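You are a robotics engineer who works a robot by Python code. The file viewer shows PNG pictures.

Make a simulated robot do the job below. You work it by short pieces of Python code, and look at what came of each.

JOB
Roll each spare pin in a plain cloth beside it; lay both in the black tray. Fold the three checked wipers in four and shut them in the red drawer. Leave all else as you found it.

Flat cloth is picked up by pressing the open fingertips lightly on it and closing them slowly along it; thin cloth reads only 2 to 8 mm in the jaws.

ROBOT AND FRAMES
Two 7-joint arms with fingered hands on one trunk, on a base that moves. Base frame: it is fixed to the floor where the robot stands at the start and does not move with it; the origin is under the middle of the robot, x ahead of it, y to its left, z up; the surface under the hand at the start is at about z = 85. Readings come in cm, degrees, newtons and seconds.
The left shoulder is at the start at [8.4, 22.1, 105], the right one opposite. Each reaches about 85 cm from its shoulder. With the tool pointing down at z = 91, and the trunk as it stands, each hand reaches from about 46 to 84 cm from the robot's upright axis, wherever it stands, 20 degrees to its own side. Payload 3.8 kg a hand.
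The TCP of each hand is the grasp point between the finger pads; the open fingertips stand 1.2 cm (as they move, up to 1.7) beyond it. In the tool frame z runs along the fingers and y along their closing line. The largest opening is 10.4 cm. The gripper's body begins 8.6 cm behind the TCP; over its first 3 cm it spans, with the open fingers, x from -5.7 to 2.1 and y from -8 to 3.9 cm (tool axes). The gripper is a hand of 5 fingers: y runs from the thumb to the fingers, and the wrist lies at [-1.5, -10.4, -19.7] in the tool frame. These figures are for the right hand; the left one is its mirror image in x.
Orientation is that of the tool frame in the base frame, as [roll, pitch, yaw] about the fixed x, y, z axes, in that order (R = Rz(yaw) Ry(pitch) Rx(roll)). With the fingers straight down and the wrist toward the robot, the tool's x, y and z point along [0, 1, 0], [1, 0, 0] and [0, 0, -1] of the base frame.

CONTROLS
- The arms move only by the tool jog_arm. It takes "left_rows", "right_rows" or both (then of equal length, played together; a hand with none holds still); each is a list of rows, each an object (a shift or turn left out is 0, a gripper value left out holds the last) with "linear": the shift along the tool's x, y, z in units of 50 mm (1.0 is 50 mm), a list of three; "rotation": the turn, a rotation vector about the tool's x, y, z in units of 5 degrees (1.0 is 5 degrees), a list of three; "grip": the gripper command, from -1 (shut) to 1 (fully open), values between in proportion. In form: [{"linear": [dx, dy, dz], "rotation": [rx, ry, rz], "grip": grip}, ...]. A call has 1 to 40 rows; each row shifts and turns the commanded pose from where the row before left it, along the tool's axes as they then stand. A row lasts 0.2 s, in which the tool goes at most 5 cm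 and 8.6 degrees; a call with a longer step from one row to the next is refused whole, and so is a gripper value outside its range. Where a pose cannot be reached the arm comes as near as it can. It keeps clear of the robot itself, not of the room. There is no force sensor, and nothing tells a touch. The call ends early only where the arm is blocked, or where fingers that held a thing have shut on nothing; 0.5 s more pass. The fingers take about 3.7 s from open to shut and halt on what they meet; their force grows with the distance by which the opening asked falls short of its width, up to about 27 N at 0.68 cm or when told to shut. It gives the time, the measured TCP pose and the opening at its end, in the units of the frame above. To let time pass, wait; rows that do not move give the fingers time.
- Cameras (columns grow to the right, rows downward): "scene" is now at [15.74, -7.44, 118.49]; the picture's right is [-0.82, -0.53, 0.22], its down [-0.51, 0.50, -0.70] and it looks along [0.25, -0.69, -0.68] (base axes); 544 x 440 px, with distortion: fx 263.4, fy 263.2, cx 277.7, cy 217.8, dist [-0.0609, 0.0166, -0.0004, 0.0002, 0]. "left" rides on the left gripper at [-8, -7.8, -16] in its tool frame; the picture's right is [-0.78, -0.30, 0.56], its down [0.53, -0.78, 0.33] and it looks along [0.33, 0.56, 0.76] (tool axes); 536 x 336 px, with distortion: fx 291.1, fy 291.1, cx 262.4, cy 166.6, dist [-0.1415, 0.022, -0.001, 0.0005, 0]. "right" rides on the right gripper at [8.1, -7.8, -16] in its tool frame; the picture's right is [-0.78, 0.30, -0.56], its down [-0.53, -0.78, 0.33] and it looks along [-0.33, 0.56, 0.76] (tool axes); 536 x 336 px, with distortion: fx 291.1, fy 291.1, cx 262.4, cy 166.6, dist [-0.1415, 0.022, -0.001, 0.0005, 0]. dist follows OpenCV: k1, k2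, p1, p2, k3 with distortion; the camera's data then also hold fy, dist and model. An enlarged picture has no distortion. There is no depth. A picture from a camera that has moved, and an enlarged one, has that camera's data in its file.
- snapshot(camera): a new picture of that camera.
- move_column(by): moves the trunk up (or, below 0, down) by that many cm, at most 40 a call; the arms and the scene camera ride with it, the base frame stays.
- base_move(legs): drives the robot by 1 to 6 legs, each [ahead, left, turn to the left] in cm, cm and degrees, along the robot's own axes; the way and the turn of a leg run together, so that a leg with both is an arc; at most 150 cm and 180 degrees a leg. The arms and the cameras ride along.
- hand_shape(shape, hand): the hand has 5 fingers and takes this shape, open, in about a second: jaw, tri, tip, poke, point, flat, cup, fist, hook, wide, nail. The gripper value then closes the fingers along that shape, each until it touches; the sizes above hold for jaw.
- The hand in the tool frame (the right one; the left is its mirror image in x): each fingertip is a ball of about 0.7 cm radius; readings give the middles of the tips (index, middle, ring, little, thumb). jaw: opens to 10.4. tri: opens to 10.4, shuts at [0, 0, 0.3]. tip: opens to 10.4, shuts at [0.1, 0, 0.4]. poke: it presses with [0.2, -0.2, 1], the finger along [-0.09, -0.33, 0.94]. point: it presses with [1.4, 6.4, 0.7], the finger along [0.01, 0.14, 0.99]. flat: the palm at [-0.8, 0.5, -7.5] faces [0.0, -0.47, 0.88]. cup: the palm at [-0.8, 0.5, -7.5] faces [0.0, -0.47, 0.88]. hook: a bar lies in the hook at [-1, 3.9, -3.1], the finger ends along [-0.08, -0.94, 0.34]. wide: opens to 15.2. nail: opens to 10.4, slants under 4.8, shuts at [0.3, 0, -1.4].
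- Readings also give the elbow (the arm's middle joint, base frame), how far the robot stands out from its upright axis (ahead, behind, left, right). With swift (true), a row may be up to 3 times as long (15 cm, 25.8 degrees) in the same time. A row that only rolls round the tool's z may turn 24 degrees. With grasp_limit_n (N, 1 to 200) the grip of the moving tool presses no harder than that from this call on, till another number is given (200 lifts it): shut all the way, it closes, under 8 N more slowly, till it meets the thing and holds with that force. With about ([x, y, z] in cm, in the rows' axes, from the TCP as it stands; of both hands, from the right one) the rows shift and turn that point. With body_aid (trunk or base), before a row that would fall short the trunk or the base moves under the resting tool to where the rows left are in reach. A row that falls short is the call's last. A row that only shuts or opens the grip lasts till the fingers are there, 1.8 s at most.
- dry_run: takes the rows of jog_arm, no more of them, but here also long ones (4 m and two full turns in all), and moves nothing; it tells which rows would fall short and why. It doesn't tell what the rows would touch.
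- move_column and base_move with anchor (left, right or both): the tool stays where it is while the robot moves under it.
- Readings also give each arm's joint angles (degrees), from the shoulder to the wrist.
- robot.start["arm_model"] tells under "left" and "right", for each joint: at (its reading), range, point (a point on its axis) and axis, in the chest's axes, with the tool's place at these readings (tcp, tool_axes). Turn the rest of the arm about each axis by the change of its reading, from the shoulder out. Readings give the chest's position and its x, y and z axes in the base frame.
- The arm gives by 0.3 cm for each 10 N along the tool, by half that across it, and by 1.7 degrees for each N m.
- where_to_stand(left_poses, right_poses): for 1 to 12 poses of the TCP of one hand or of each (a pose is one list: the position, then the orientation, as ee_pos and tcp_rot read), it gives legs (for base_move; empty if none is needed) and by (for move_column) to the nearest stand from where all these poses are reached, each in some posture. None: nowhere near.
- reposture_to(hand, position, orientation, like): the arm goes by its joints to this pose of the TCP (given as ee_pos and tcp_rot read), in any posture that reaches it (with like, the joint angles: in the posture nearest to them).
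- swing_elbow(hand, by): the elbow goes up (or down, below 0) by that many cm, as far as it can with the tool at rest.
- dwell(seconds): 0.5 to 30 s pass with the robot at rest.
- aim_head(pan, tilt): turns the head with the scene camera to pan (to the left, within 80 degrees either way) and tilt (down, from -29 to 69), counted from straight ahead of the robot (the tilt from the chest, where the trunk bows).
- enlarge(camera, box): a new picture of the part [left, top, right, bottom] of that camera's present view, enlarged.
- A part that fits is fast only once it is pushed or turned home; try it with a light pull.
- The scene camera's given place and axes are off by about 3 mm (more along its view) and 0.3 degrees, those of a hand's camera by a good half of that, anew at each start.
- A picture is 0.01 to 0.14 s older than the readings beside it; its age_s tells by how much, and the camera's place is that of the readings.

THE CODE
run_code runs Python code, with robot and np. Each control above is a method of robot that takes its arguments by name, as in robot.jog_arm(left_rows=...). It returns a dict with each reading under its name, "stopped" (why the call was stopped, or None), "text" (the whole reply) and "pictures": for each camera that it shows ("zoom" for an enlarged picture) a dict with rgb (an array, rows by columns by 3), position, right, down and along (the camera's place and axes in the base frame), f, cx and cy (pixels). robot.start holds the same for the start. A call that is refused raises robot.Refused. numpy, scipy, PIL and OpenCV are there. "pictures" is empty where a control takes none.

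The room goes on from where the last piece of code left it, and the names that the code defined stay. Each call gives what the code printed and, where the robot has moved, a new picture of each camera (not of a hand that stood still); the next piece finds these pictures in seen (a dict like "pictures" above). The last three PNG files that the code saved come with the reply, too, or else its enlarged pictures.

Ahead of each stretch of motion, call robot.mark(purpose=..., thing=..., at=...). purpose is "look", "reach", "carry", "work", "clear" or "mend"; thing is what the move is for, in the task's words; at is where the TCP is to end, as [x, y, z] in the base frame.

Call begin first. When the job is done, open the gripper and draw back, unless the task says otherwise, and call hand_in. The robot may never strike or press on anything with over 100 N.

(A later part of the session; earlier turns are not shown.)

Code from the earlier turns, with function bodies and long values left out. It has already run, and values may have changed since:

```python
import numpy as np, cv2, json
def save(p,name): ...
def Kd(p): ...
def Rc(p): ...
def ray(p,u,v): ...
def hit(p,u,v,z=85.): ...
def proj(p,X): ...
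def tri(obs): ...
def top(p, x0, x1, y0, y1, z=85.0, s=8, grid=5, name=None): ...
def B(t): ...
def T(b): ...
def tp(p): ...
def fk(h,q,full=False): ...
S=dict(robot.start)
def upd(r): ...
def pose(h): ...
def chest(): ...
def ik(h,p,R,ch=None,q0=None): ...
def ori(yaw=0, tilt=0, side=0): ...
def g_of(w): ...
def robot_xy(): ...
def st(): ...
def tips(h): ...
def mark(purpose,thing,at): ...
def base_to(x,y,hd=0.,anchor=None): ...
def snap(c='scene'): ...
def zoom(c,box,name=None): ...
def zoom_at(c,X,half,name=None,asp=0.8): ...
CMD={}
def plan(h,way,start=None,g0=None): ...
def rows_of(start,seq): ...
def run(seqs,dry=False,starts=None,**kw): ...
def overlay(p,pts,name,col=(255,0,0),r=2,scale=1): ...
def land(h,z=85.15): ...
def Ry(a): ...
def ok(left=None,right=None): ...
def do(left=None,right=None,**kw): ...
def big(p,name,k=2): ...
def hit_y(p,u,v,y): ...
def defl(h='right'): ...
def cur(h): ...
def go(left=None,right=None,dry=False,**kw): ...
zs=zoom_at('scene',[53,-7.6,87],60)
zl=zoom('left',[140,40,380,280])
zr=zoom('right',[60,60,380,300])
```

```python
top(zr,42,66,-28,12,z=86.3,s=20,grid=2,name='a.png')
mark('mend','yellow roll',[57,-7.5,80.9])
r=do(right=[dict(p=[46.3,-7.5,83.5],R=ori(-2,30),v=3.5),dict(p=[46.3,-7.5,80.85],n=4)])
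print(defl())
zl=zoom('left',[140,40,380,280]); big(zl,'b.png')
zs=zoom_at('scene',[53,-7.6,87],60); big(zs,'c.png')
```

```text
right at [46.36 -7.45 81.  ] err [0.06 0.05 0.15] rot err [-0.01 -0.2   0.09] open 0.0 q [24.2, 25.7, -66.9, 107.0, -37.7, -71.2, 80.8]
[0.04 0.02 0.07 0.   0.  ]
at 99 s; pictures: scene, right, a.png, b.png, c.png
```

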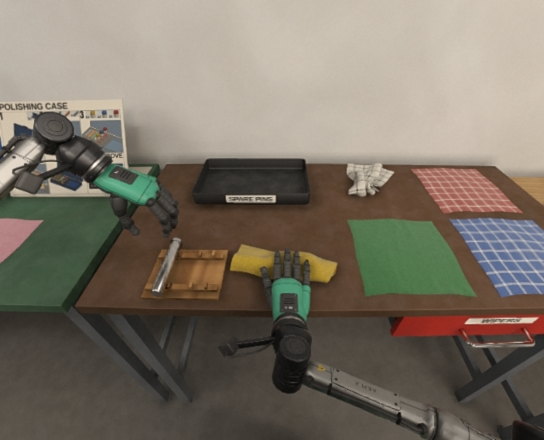

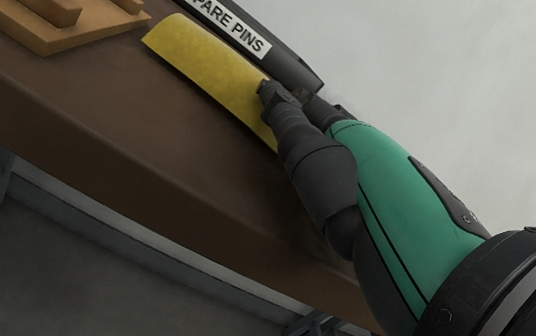

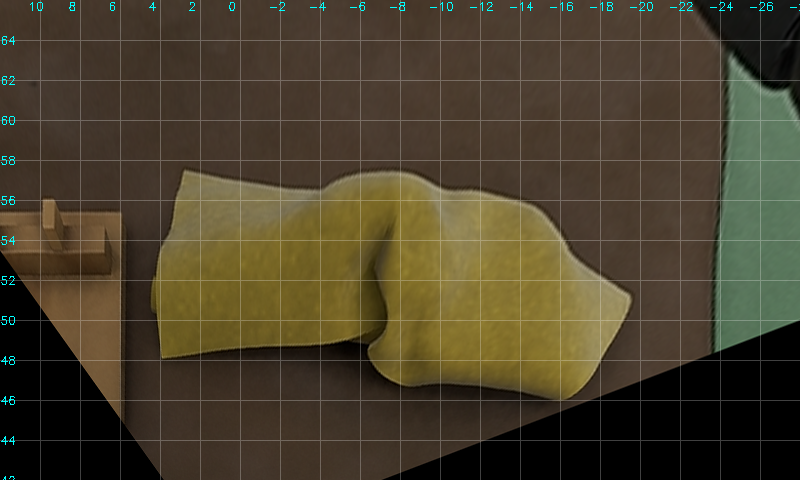

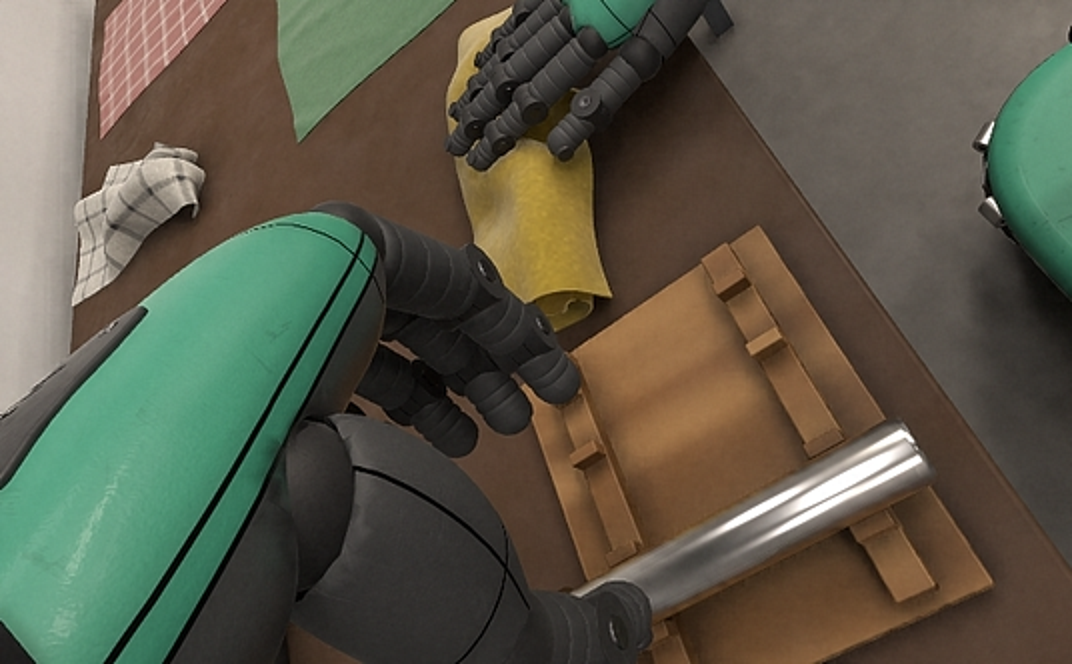

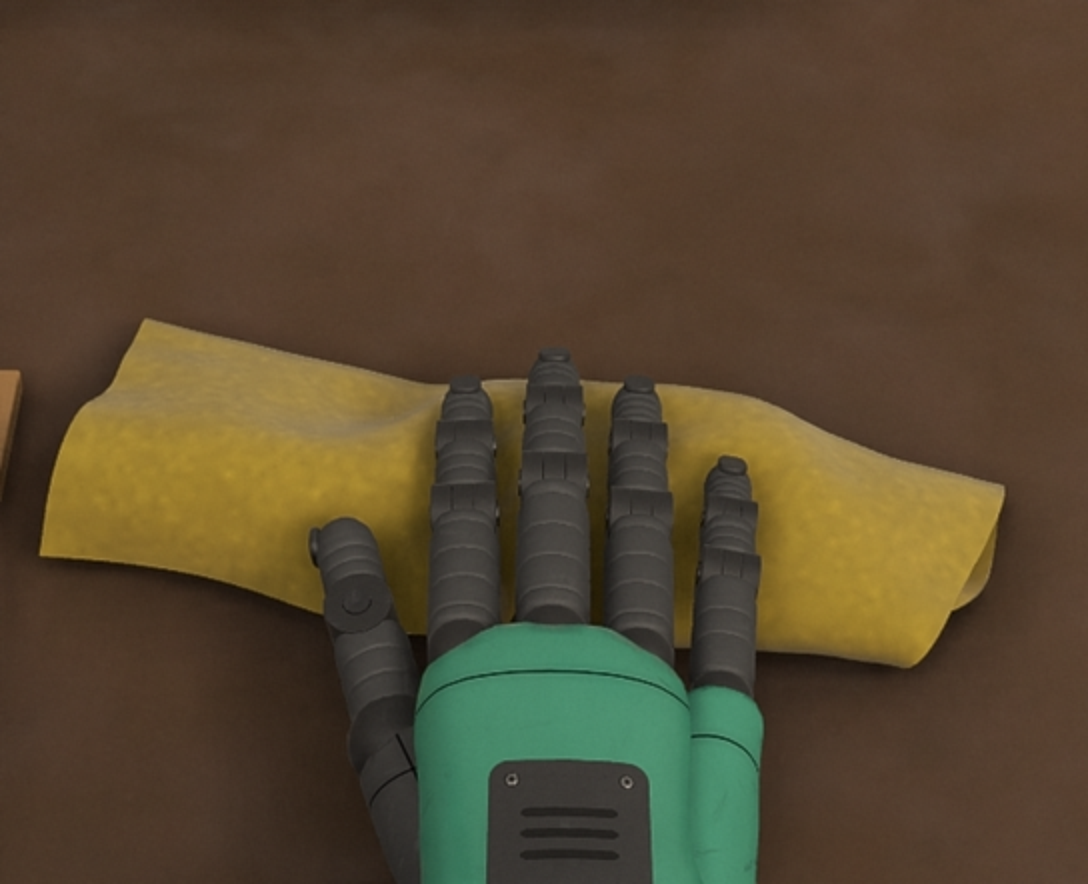

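```python
r=do(right=[dict(p=[57.3,-7.5,80.8],R=ori(-2,30),n=11)])
print(defl())
r=do(right=[dict(p=[57.3,-7.5,84],n=2),dict(p=[54,-7.5,85],n=1),dict(p=[51,-7.5,84.5],n=2)])
zl=zoom('left',[140,20,380,260]); big(zl,'b.png')
zs=zoom_at('scene',[57,-7.6,87],60); big(zs,'c.png')
top(zs,46,72,-28,12,z=86.4,s=20,grid=2,name='a.png')
```

```text
right at [57.27 -7.43 81.51] err [-0.03  0.07  0.71] rot err [ 0.98 -0.63  0.18] open 0.0 q [34.8, 18.6, -61.8, 88.3, -29.9, -59.5, 79.3]
[0.04 0.02 0.07 0.   0.06]
right at [51.04 -7.5  84.63] err [ 0.04 -0.    0.13] rot err [ 0.2  -0.11  0.09] open 0.0 q [30.5, 24.2, -63.6, 105.2, -29.9, -70.4, 75.9]
at 103 s; pictures: scene, right, b.png, c.png, a.png
```

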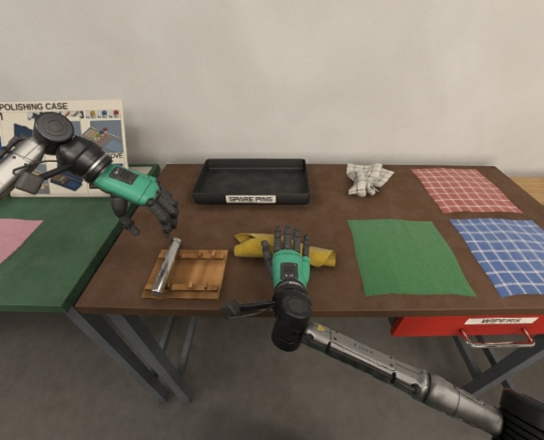

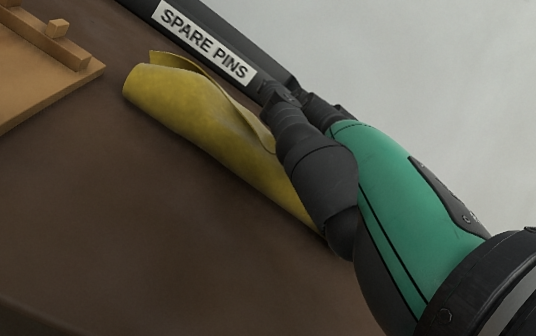

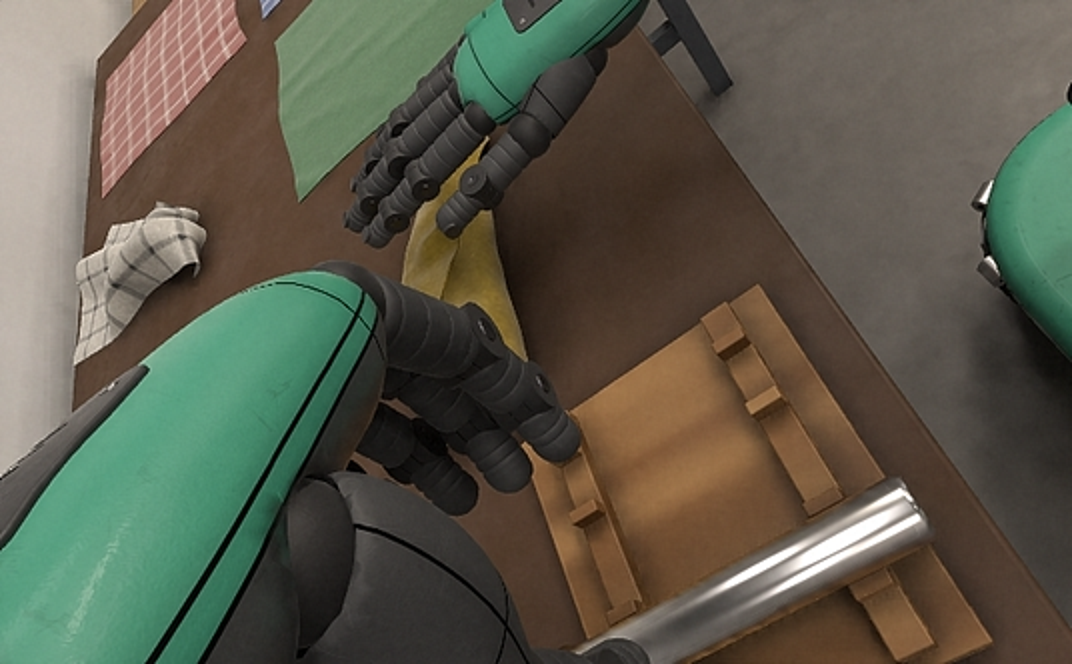

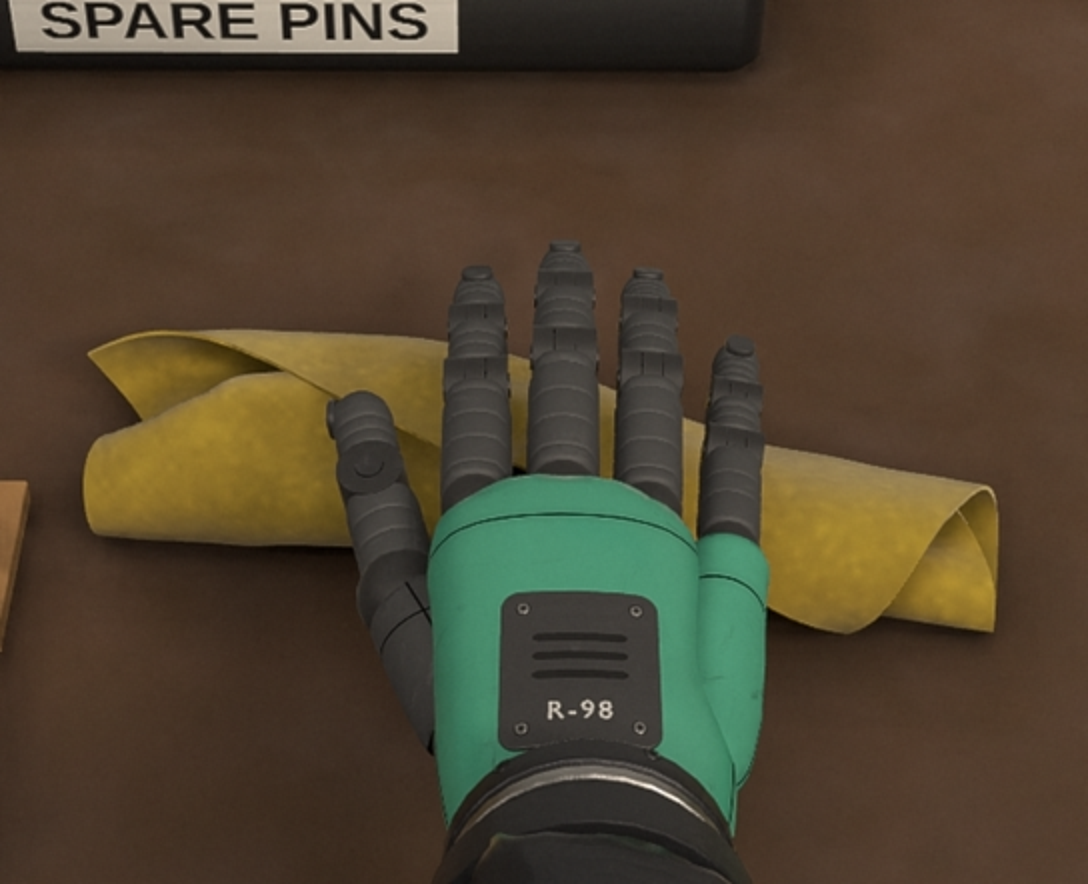

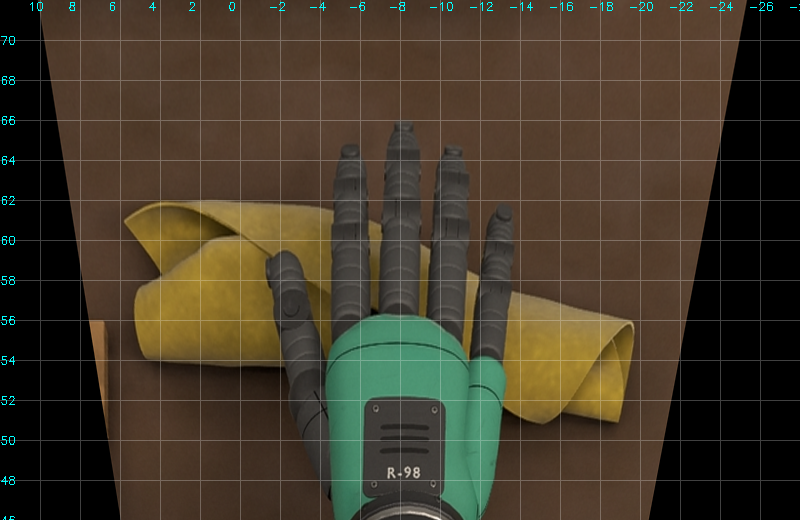

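```python
r=do(right=[dict(p=[48.6,-9.0,82.5],R=ori(-7,30),n=2),dict(p=[48.6,-9.0,80.95],n=2),dict(p=[54,-9.4,80.95],R=ori(-3,30),n=5)])
print(defl())
r=do(right=[dict(p=[59.2,-9.6,81.05],R=ori(1,30),n=5)])
print(defl())
r=do(right=[dict(p=[59.2,-9.6,84],n=2),dict(p=[56,-9.6,85],n=1),dict(p=[53,-9.6,84.5],R=ori(-3,30),n=2)])
zl=zoom('left',[140,20,380,260]); big(zl,'b.png')
zs=zoom_at('scene',[60,-7.6,87],60); big(zs,'c.png')
top(zs,46,72,-28,12,z=86.4,s=20,grid=2,name='a.png')
```

```text
right at [53.95 -9.46 81.25] err [-0.05 -0.06  0.3 ] rot err [ 0.28 -0.41  0.09] open 0.0 q [31.4, 24.0, -63.1, 96.6, -31.1, -63.8, 80.3]
[0.04 0.02 0.07 0.   0.13]
right at [59.16 -9.62 81.56] err [-0.04 -0.02  0.51] rot err [ 0.81 -0.39 -0.01] open 0.0 q [36.6, 22.2, -61.0, 87.6, -26.0, -53.8, 77.6]
[0.04 0.02 0.07 0.   0.01]
right at [53.01 -9.65 84.69] err [ 0.01 -0.05  0.19] rot err [ 0.28 -0.31  0.19] open 0.0 q [32.2, 26.4, -62.5, 104.0, -27.6, -68.3, 76.8]
at 109 s; pictures: scene, right, b.png, c.png, a.png
```

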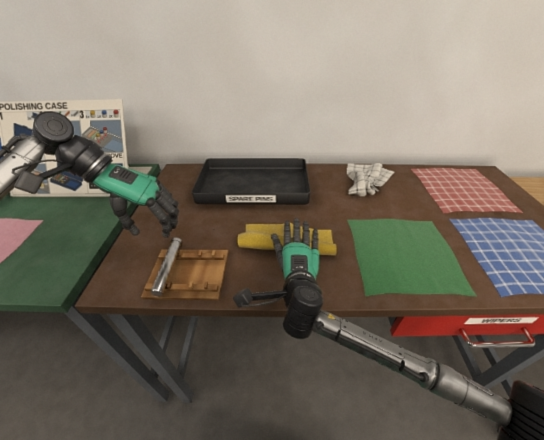

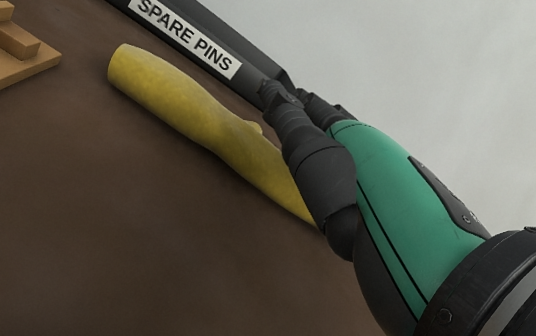

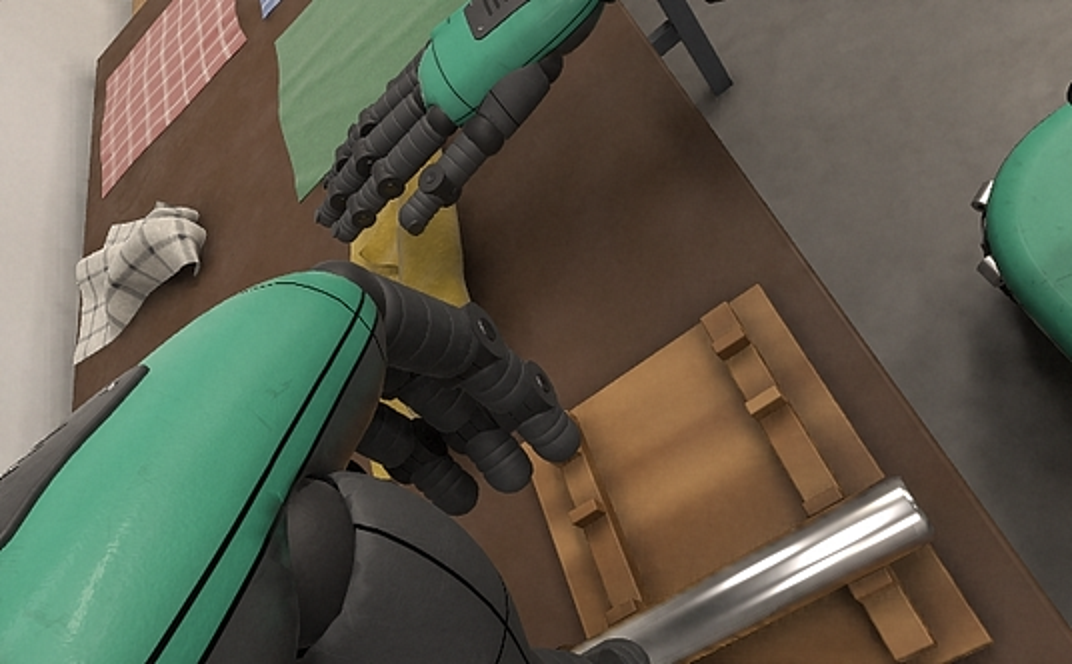

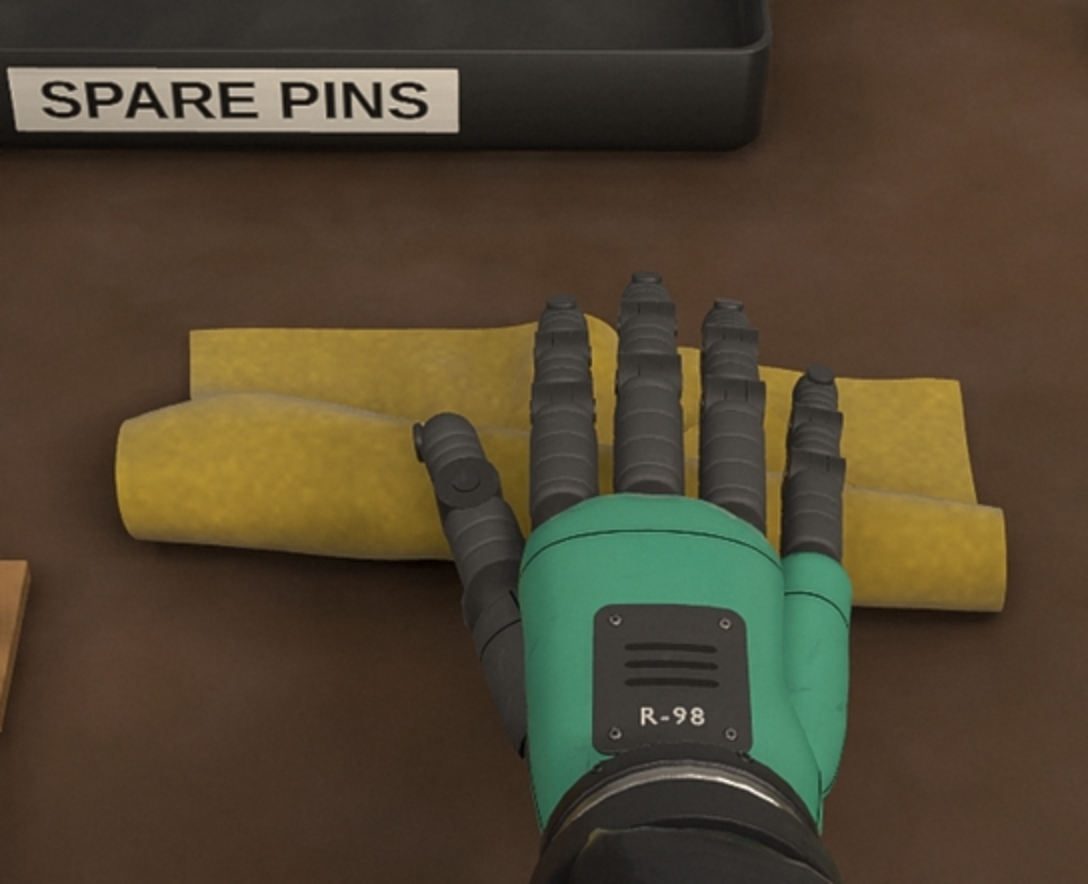

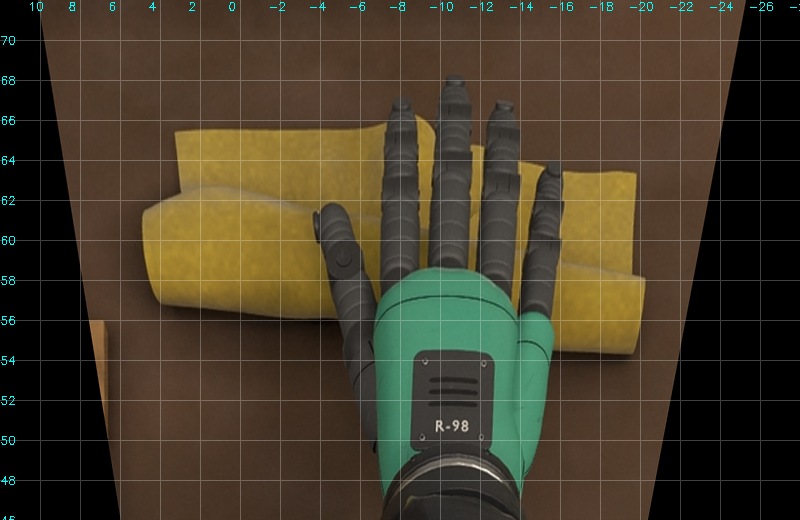

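```python
r=do(right=[dict(p=[51.7,-8.6,82.5],R=ori(-7,30),n=2),dict(p=[51.7,-8.6,81.0],n=2),dict(p=[57,-9.2,81.0],R=ori(-4,30),n=5),dict(p=[62.3,-9.6,81.15],R=ori(-1,30),n=5)])
print(defl())
r=do(right=[dict(p=[62.3,-9.6,84],n=2),dict(p=[59.5,-9.4,85],n=1),dict(p=[57,-9.0,84],R=ori(-6,30),n=2)])
zs=zoom_at('scene',[62,-7.6,87],60); big(zs,'c.png')
top(zs,50,76,-28,12,z=86.4,s=20,grid=2,name='a.png')
```

```text
right at [62.28 -9.57 81.6 ] err [-0.02  0.03  0.45] rot err [ 0.79 -0.31 -0.01] open 0.0 q [40.3, 18.2, -60.6, 79.4, -25.3, -52.1, 78.3]
[0.04 0.02 0.07 0.   0.  ]
right at [56.98 -9.03 84.14] err [-0.02 -0.03  0.14] rot err [ 0.37 -0.34  0.19] open 0.0 q [35.9, 20.3, -61.4, 93.5, -27.5, -66.7, 77.5]
at 113 s; pictures: scene, right, c.png, a.png
```

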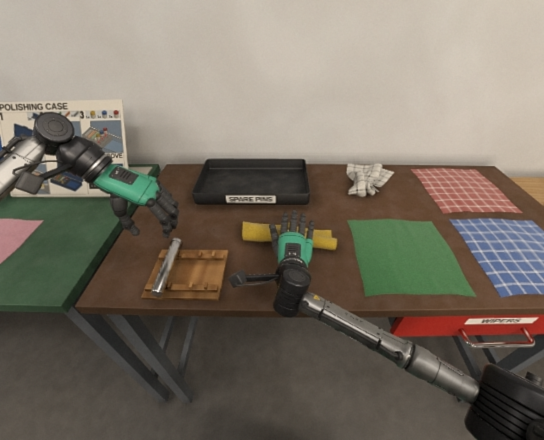

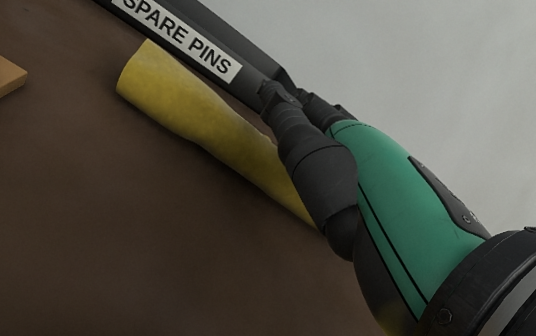

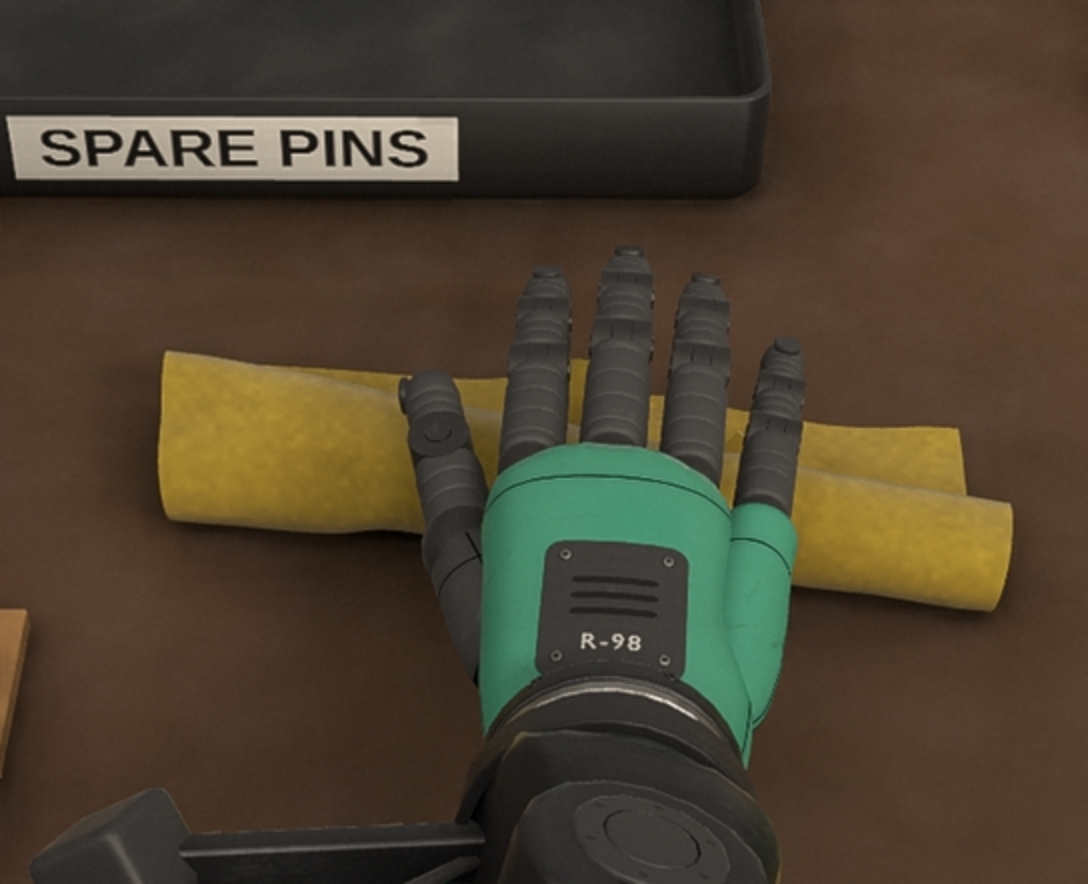

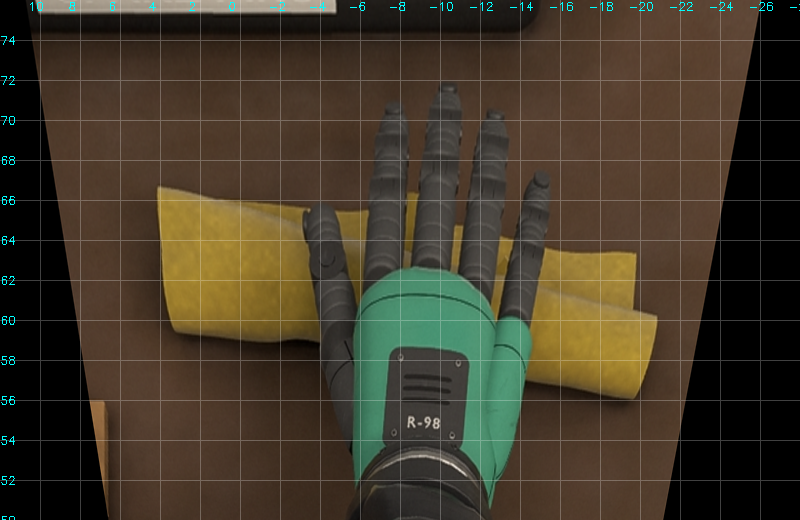

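```python
r=do(right=[dict(p=[54.0,-8.6,82.6],R=ori(-8,30),n=2),dict(p=[54.0,-8.6,80.95],n=2),dict(p=[60,-9.2,80.9],R=ori(-6,30),n=6)])
print(defl())
zs=zoom_at('scene',[62,-7.6,87],60); top(zs,50,76,-28,12,z=86.4,s=20,grid=2,name='a.png')
r=do(right=[dict(p=[66.0,-9.7,81.0],R=ori(-4,30),n=6)])
print(defl())
zs=zoom_at('scene',[62,-7.6,87],60); top(zs,50,76,-28,12,z=86.4,s=20,grid=2,name='b.png')
```

```text
right at [59.96 -9.21 81.19] err [-0.04 -0.01  0.29] rot err [ 0.27 -0.33 -0.01] open 0.0 q [38.7, 17.3, -62.7, 82.3, -28.6, -60.7, 81.8]
[0.04 0.15 0.07 0.   0.02]
right at [66.   -9.67 81.48] err [-0.    0.03  0.48] rot err [ 0.68 -0.35 -0.21] open 0.0 q [45.0, 12.6, -60.4, 67.9, -25.5, -50.2, 80.3]
[0.04 0.15 0.07 0.01 0.07]
at 118 s; pictures: scene, right, a.png, b.png
```

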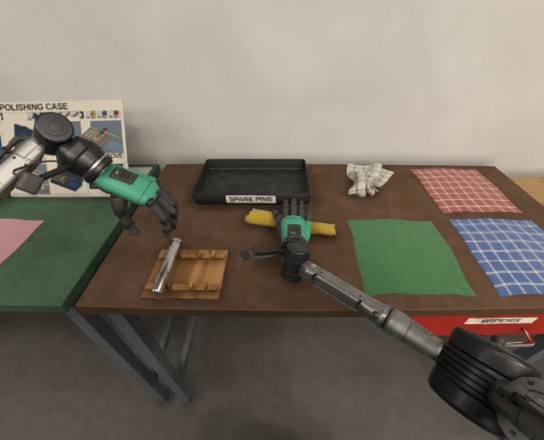

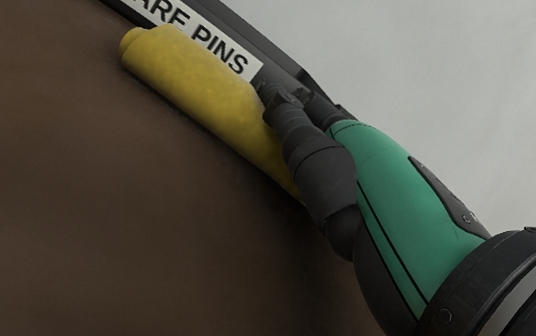

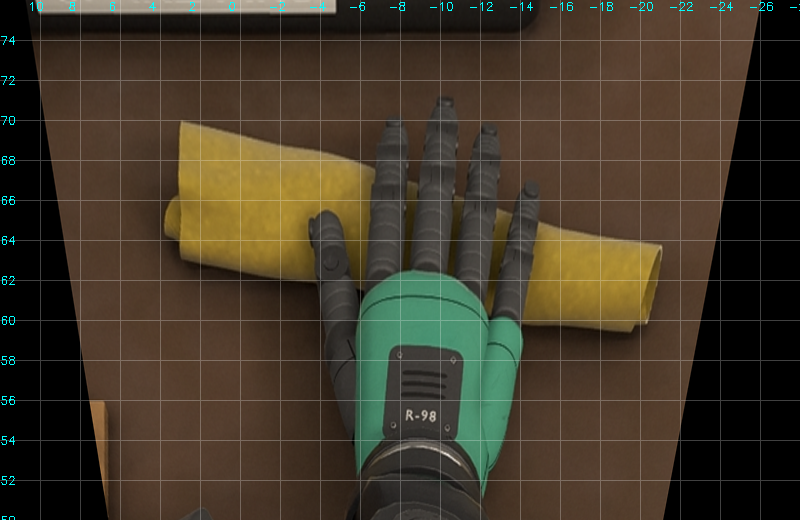

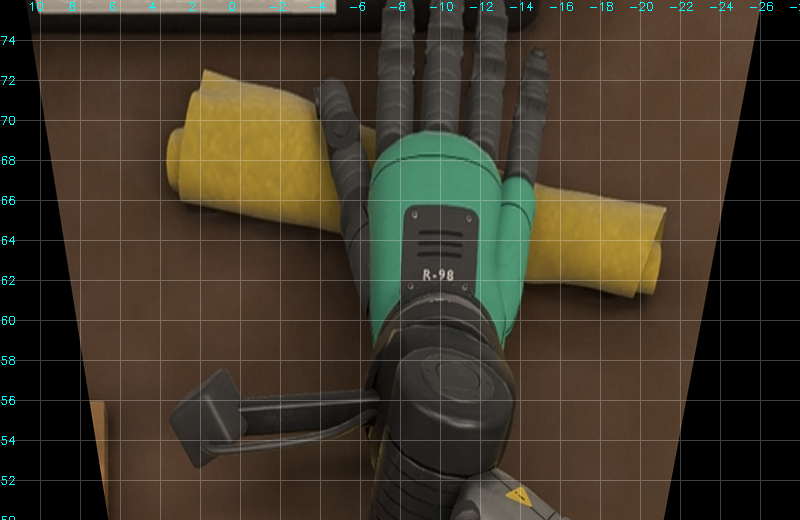

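```python
mark('reach','yellow roll',[66,-9.5,86.1])
r=do(right=[dict(p=[66,-9.7,84],n=3),dict(p=[65,-9.7,94],R=ori(-10,15),n=4)])
zs=zoom_at('scene',[64,-7.6,87],60); top(zs,50,76,-28,12,z=86.4,s=20,grid=2,name='a.png')
zr=zoom('right',[40,90,400,336]); top(zr,50,76,-28,12,z=86.4,s=20,grid=2,name='b.png'); big(zr,'c.png')
```

```text
right at [65.03 -9.76 94.18] err [ 0.03 -0.06  0.18] rot err [0.21 0.06 0.09] open 0.0 q [56.7, 12.1, -52.6, 79.6, 2.9, -76.6, 58.6]
at 120 s; pictures: scene, right, a.png, b.png, c.png
```

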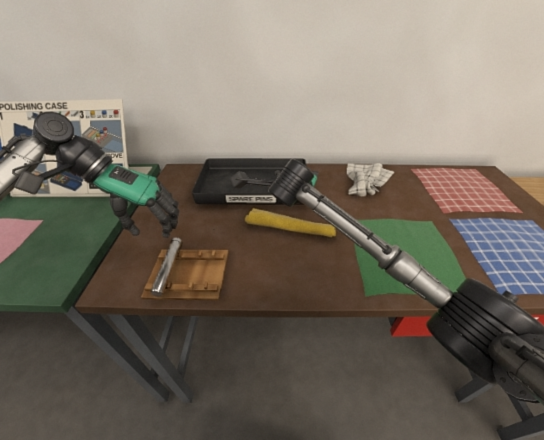

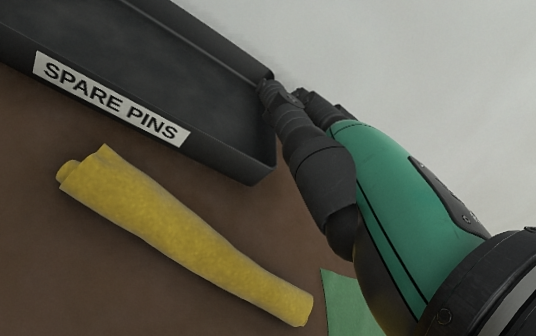

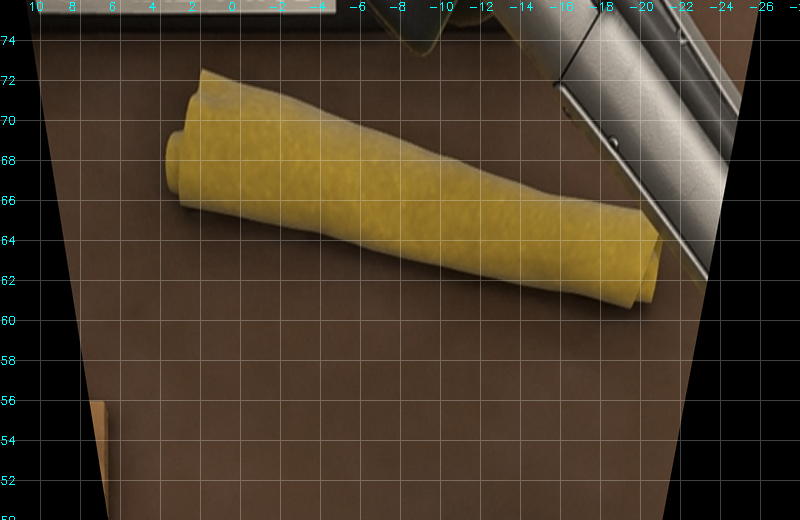

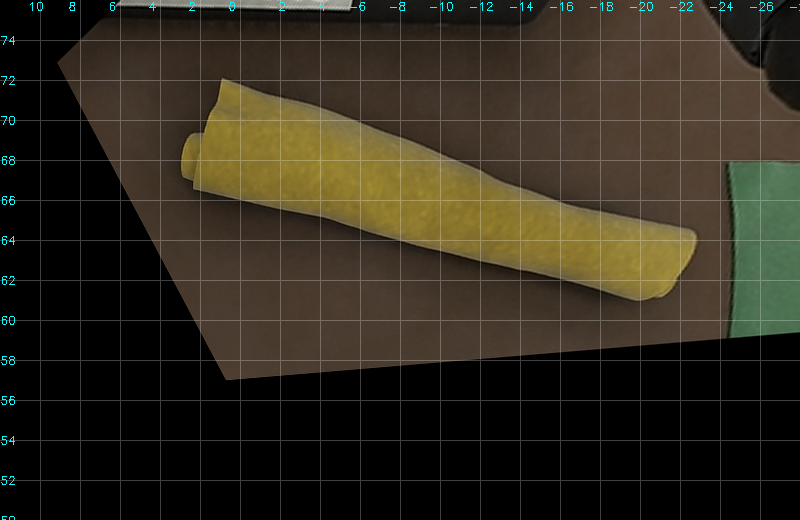

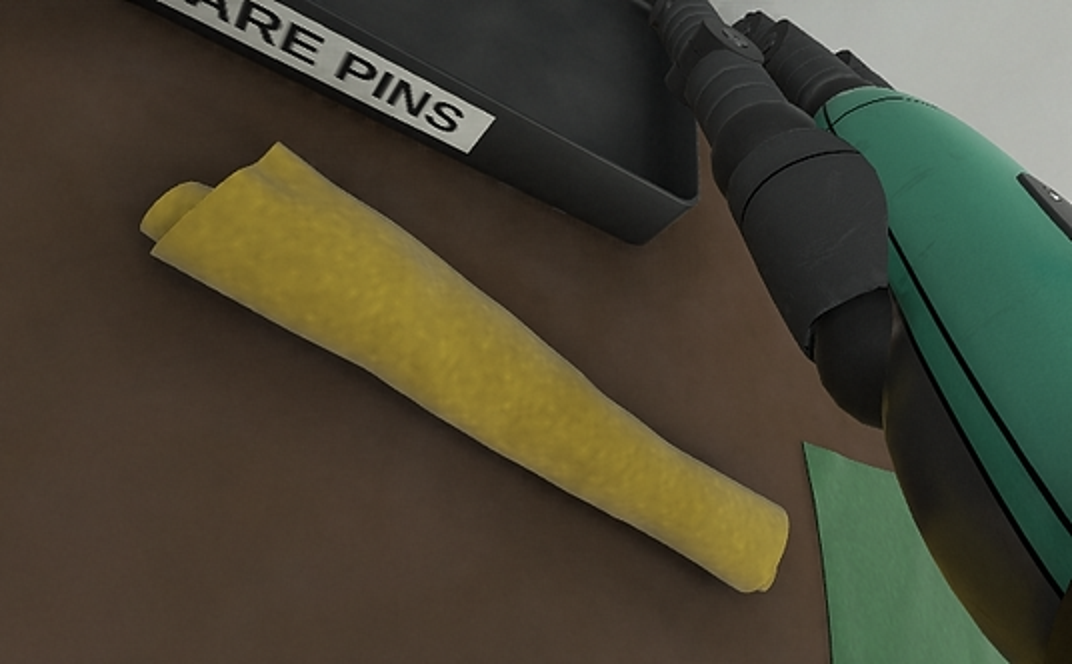

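```python
r=upd(robot.hand_shape(shape='jaw',hand='right')); CMD['right_g']=1.0
r=do(right=[dict(p=[65.6,-9.6,89.5],R=ori(-14,1),w=6.8,n=7),dict(p=[65.6,-9.6,86.6],w=6.0,n=2),dict(p=[65.6,-9.6,85.95],n=2)])
print(tips('right'))
```

```text
right at [65.67 -9.67 86.18] err [ 0.07 -0.07  0.23] rot err [ 0.15 -0.24 -0.11] open 5.9 q [58.2, 3.8, -49.7, 58.2, 9.2, -72.7, 55.8]
[[ 69.41 -10.    85.84]
 [ 69.01 -11.56  85.84]
 [ 68.73 -13.16  86.25]
 [ 68.52 -14.78  87.55]
 [ 62.09  -8.8   85.79]]
at 123 s; pictures: scene, right
```

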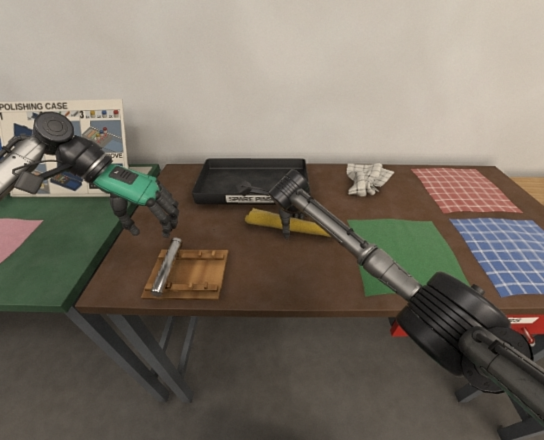

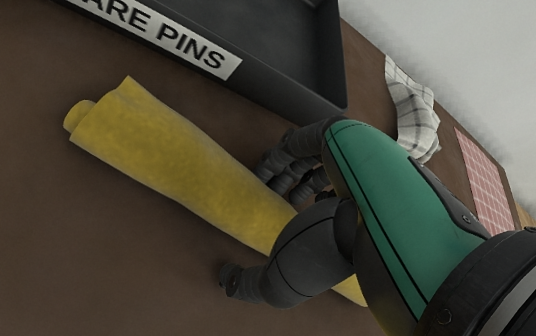

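```python
r=do(right=[dict(p=[65.6,-9.6,85.85],w=5.4,n=1),dict(w=3.2,n=4),dict(w=0,n=1)])
print(S['right_fingertips'])
mark('carry','yellow roll',[88,1.5,86.5])
r=do(right=[dict(p=[65.6,-9.6,87.4],n=3),dict(n=2)])
print(S['right_fingertips'])
zs=zoom_at('scene',[66,-7.6,87],55); big(zs,'b.png')
```

```text
right at [65.57 -9.71 85.98] err [-0.03 -0.11  0.13] rot err [ 0.29 -0.07 -0.11] open 2.63 q [58.1, 3.8, -49.7, 58.1, 9.2, -72.6, 55.7]
[[0.6, 2.24, 0.31], [-1.07, 2.17, 0.31], [-2.65, 2.09, 0.12], [-4.3, 2.15, -1.17], [0.27, -1.26, 0.14]]
right at [65.64 -9.6  87.54] err [ 0.04 -0.    0.14] rot err [ 0.19 -0.05 -0.01] open 2.09 q [58.8, 4.1, -49.0, 59.8, 9.7, -74.8, 55.0]
[[0.38, 2.21, 0.45], [-1.09, 1.85, 0.38], [-2.81, 1.62, 0.04], [-4.15, 1.66, -1.24], [0.51, -1.38, 0.1]]
at 130 s; pictures: scene, right, b.png
```

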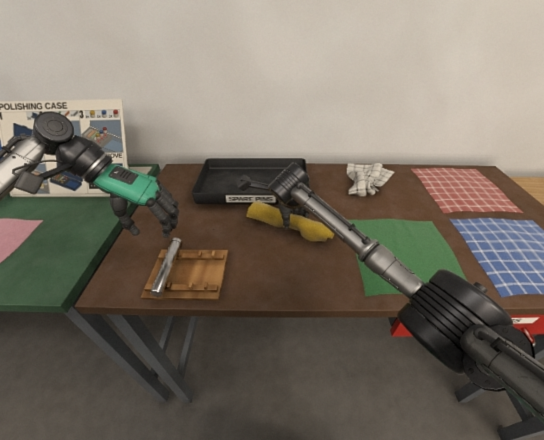

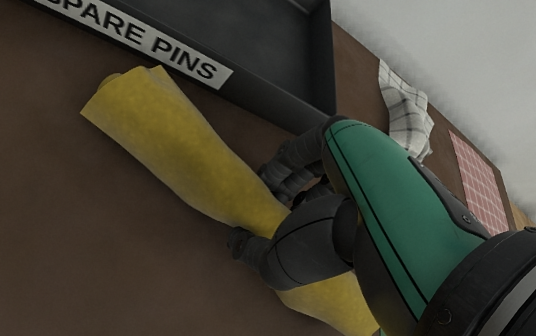

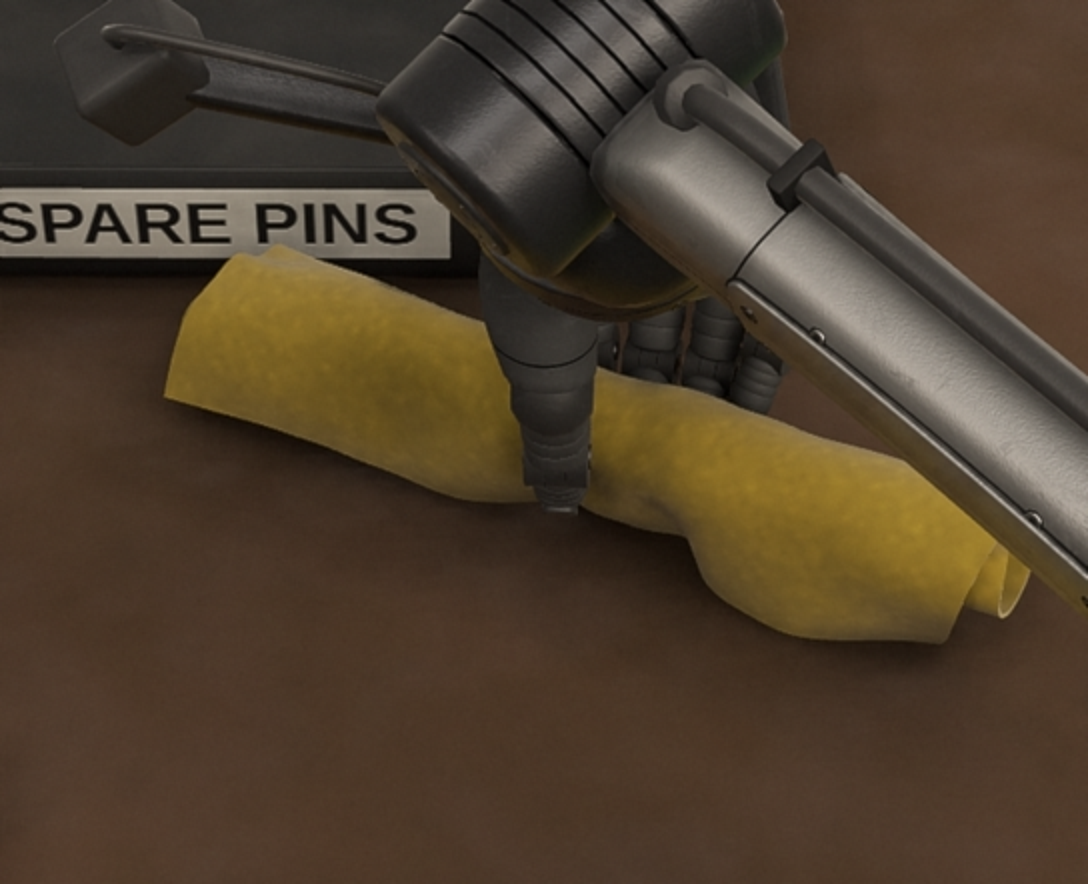

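```python
r=robot.snapshot(camera='right'); print(r.get('right_opening'),r.get('right_fingertips'),r.get('t'))
rr=tp(r['pictures']['right'])
zr=zoom('right',[60,40,400,336]); big(zr,'a.png')
zs=zoom_at('scene',[66,-7.6,87],55); big(zs,'b.png')
zl=zoom('left',[100,40,280,220]); big(zl,'c.png')
print(tri([(rr,80,114),(zs,82,198.5)]))
```

```text
None None None
(array([69.43,  3.09, 85.8 ]), [array([-6.2, -2.4]), array([6.6, 0.3])])
at 130 s; pictures: a.png, b.png, c.png
```

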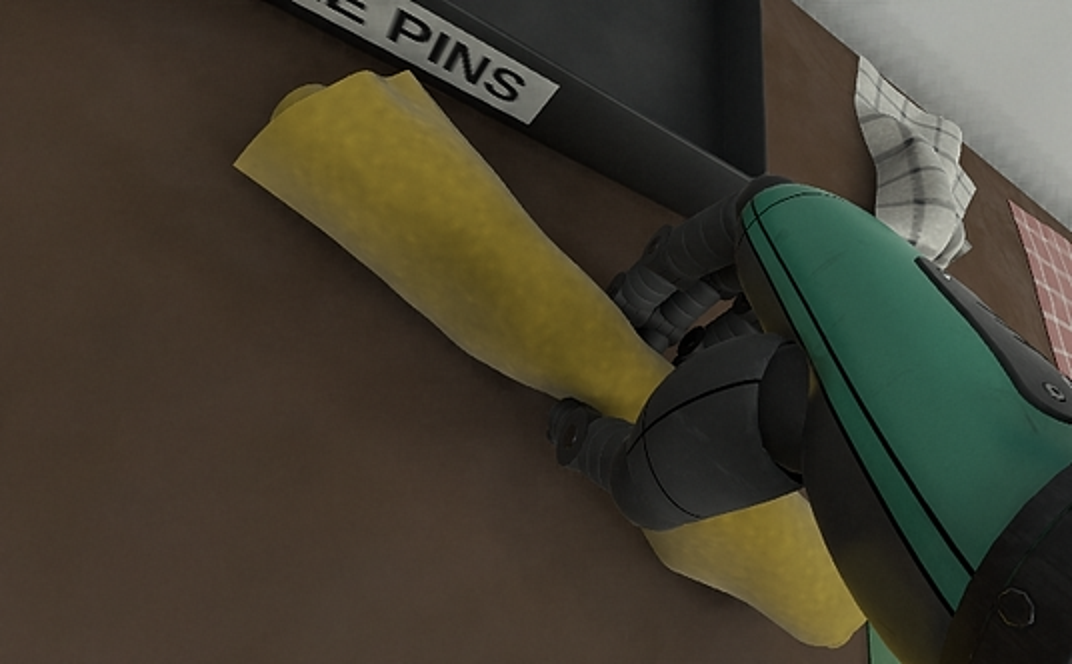

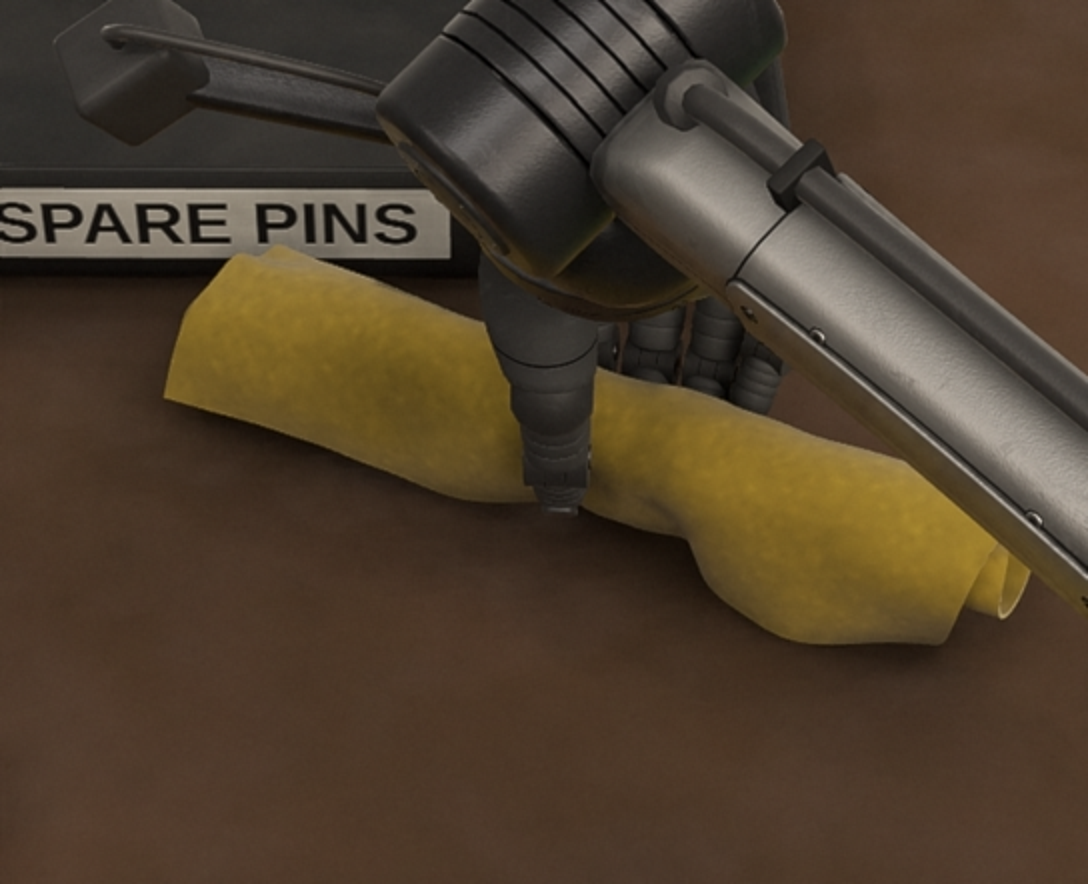

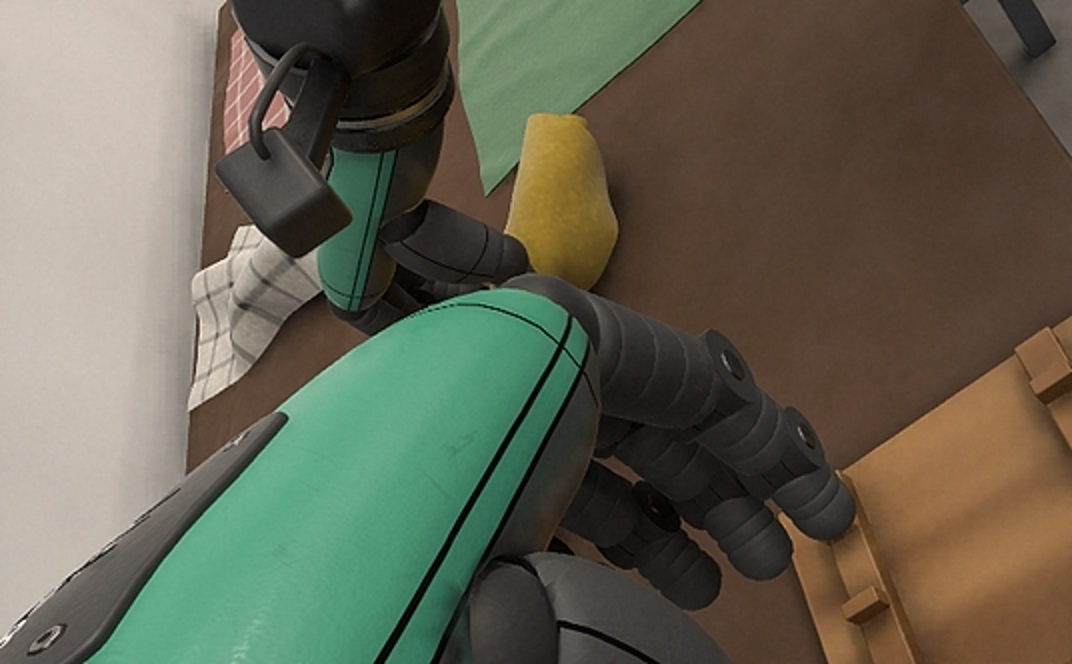

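```python
r=do(right=[dict(p=[65.6,-9.6,89],n=2),dict(p=[66.5,-8,94.5],R=ori(4,3),n=6)])
print(S['right_fingertips'])
zs=zoom_at('scene',[66,-7.6,93],60); big(zs,'b.png')
cp,cR=chest()
for bx,by in [(18,3),(20,3)]:
    ch=(cp+np.array([bx+0.6,by+5.8,0]),cR)
    print(bx,by,ik('right',[89.3,1.8,86.3],ori(6,5),ch), ik('left',[49.6,19.4,88],ori(-90),ch))
```

```text
right at [66.48 -8.14 94.7 ] err [-0.02 -0.14  0.2 ] rot err [ 0.31 -0.08 -0.01] open 2.09 q [63.3, 7.9, -47.5, 66.4, 21.6, -72.8, 36.5]
[[0.38, 2.21, 0.45], [-1.09, 1.85, 0.38], [-2.81, 1.62, 0.04], [-4.15, 1.66, -1.24], [0.51, -1.38, 0.1]]
18 3 (array([ 68.,  -0., -57.,  38.,  26., -50.,  35.]), 0.0, array([ 49., -16., 109.])) (array([ 33.,  74., -49., 128.,  95., -57., -51.]), 0.0, array([ 28.,  53., 113.]))
20 3 (array([ 63.,   4., -56.,  50.,  22., -55.,  38.]), 0.0, array([ 50., -19., 107.])) (array([ 33.,  78., -52., 132.,  95., -54., -50.]), 0.0, array([ 29.,  53., 114.]))
at 132 s; pictures: scene, right, b.png
```

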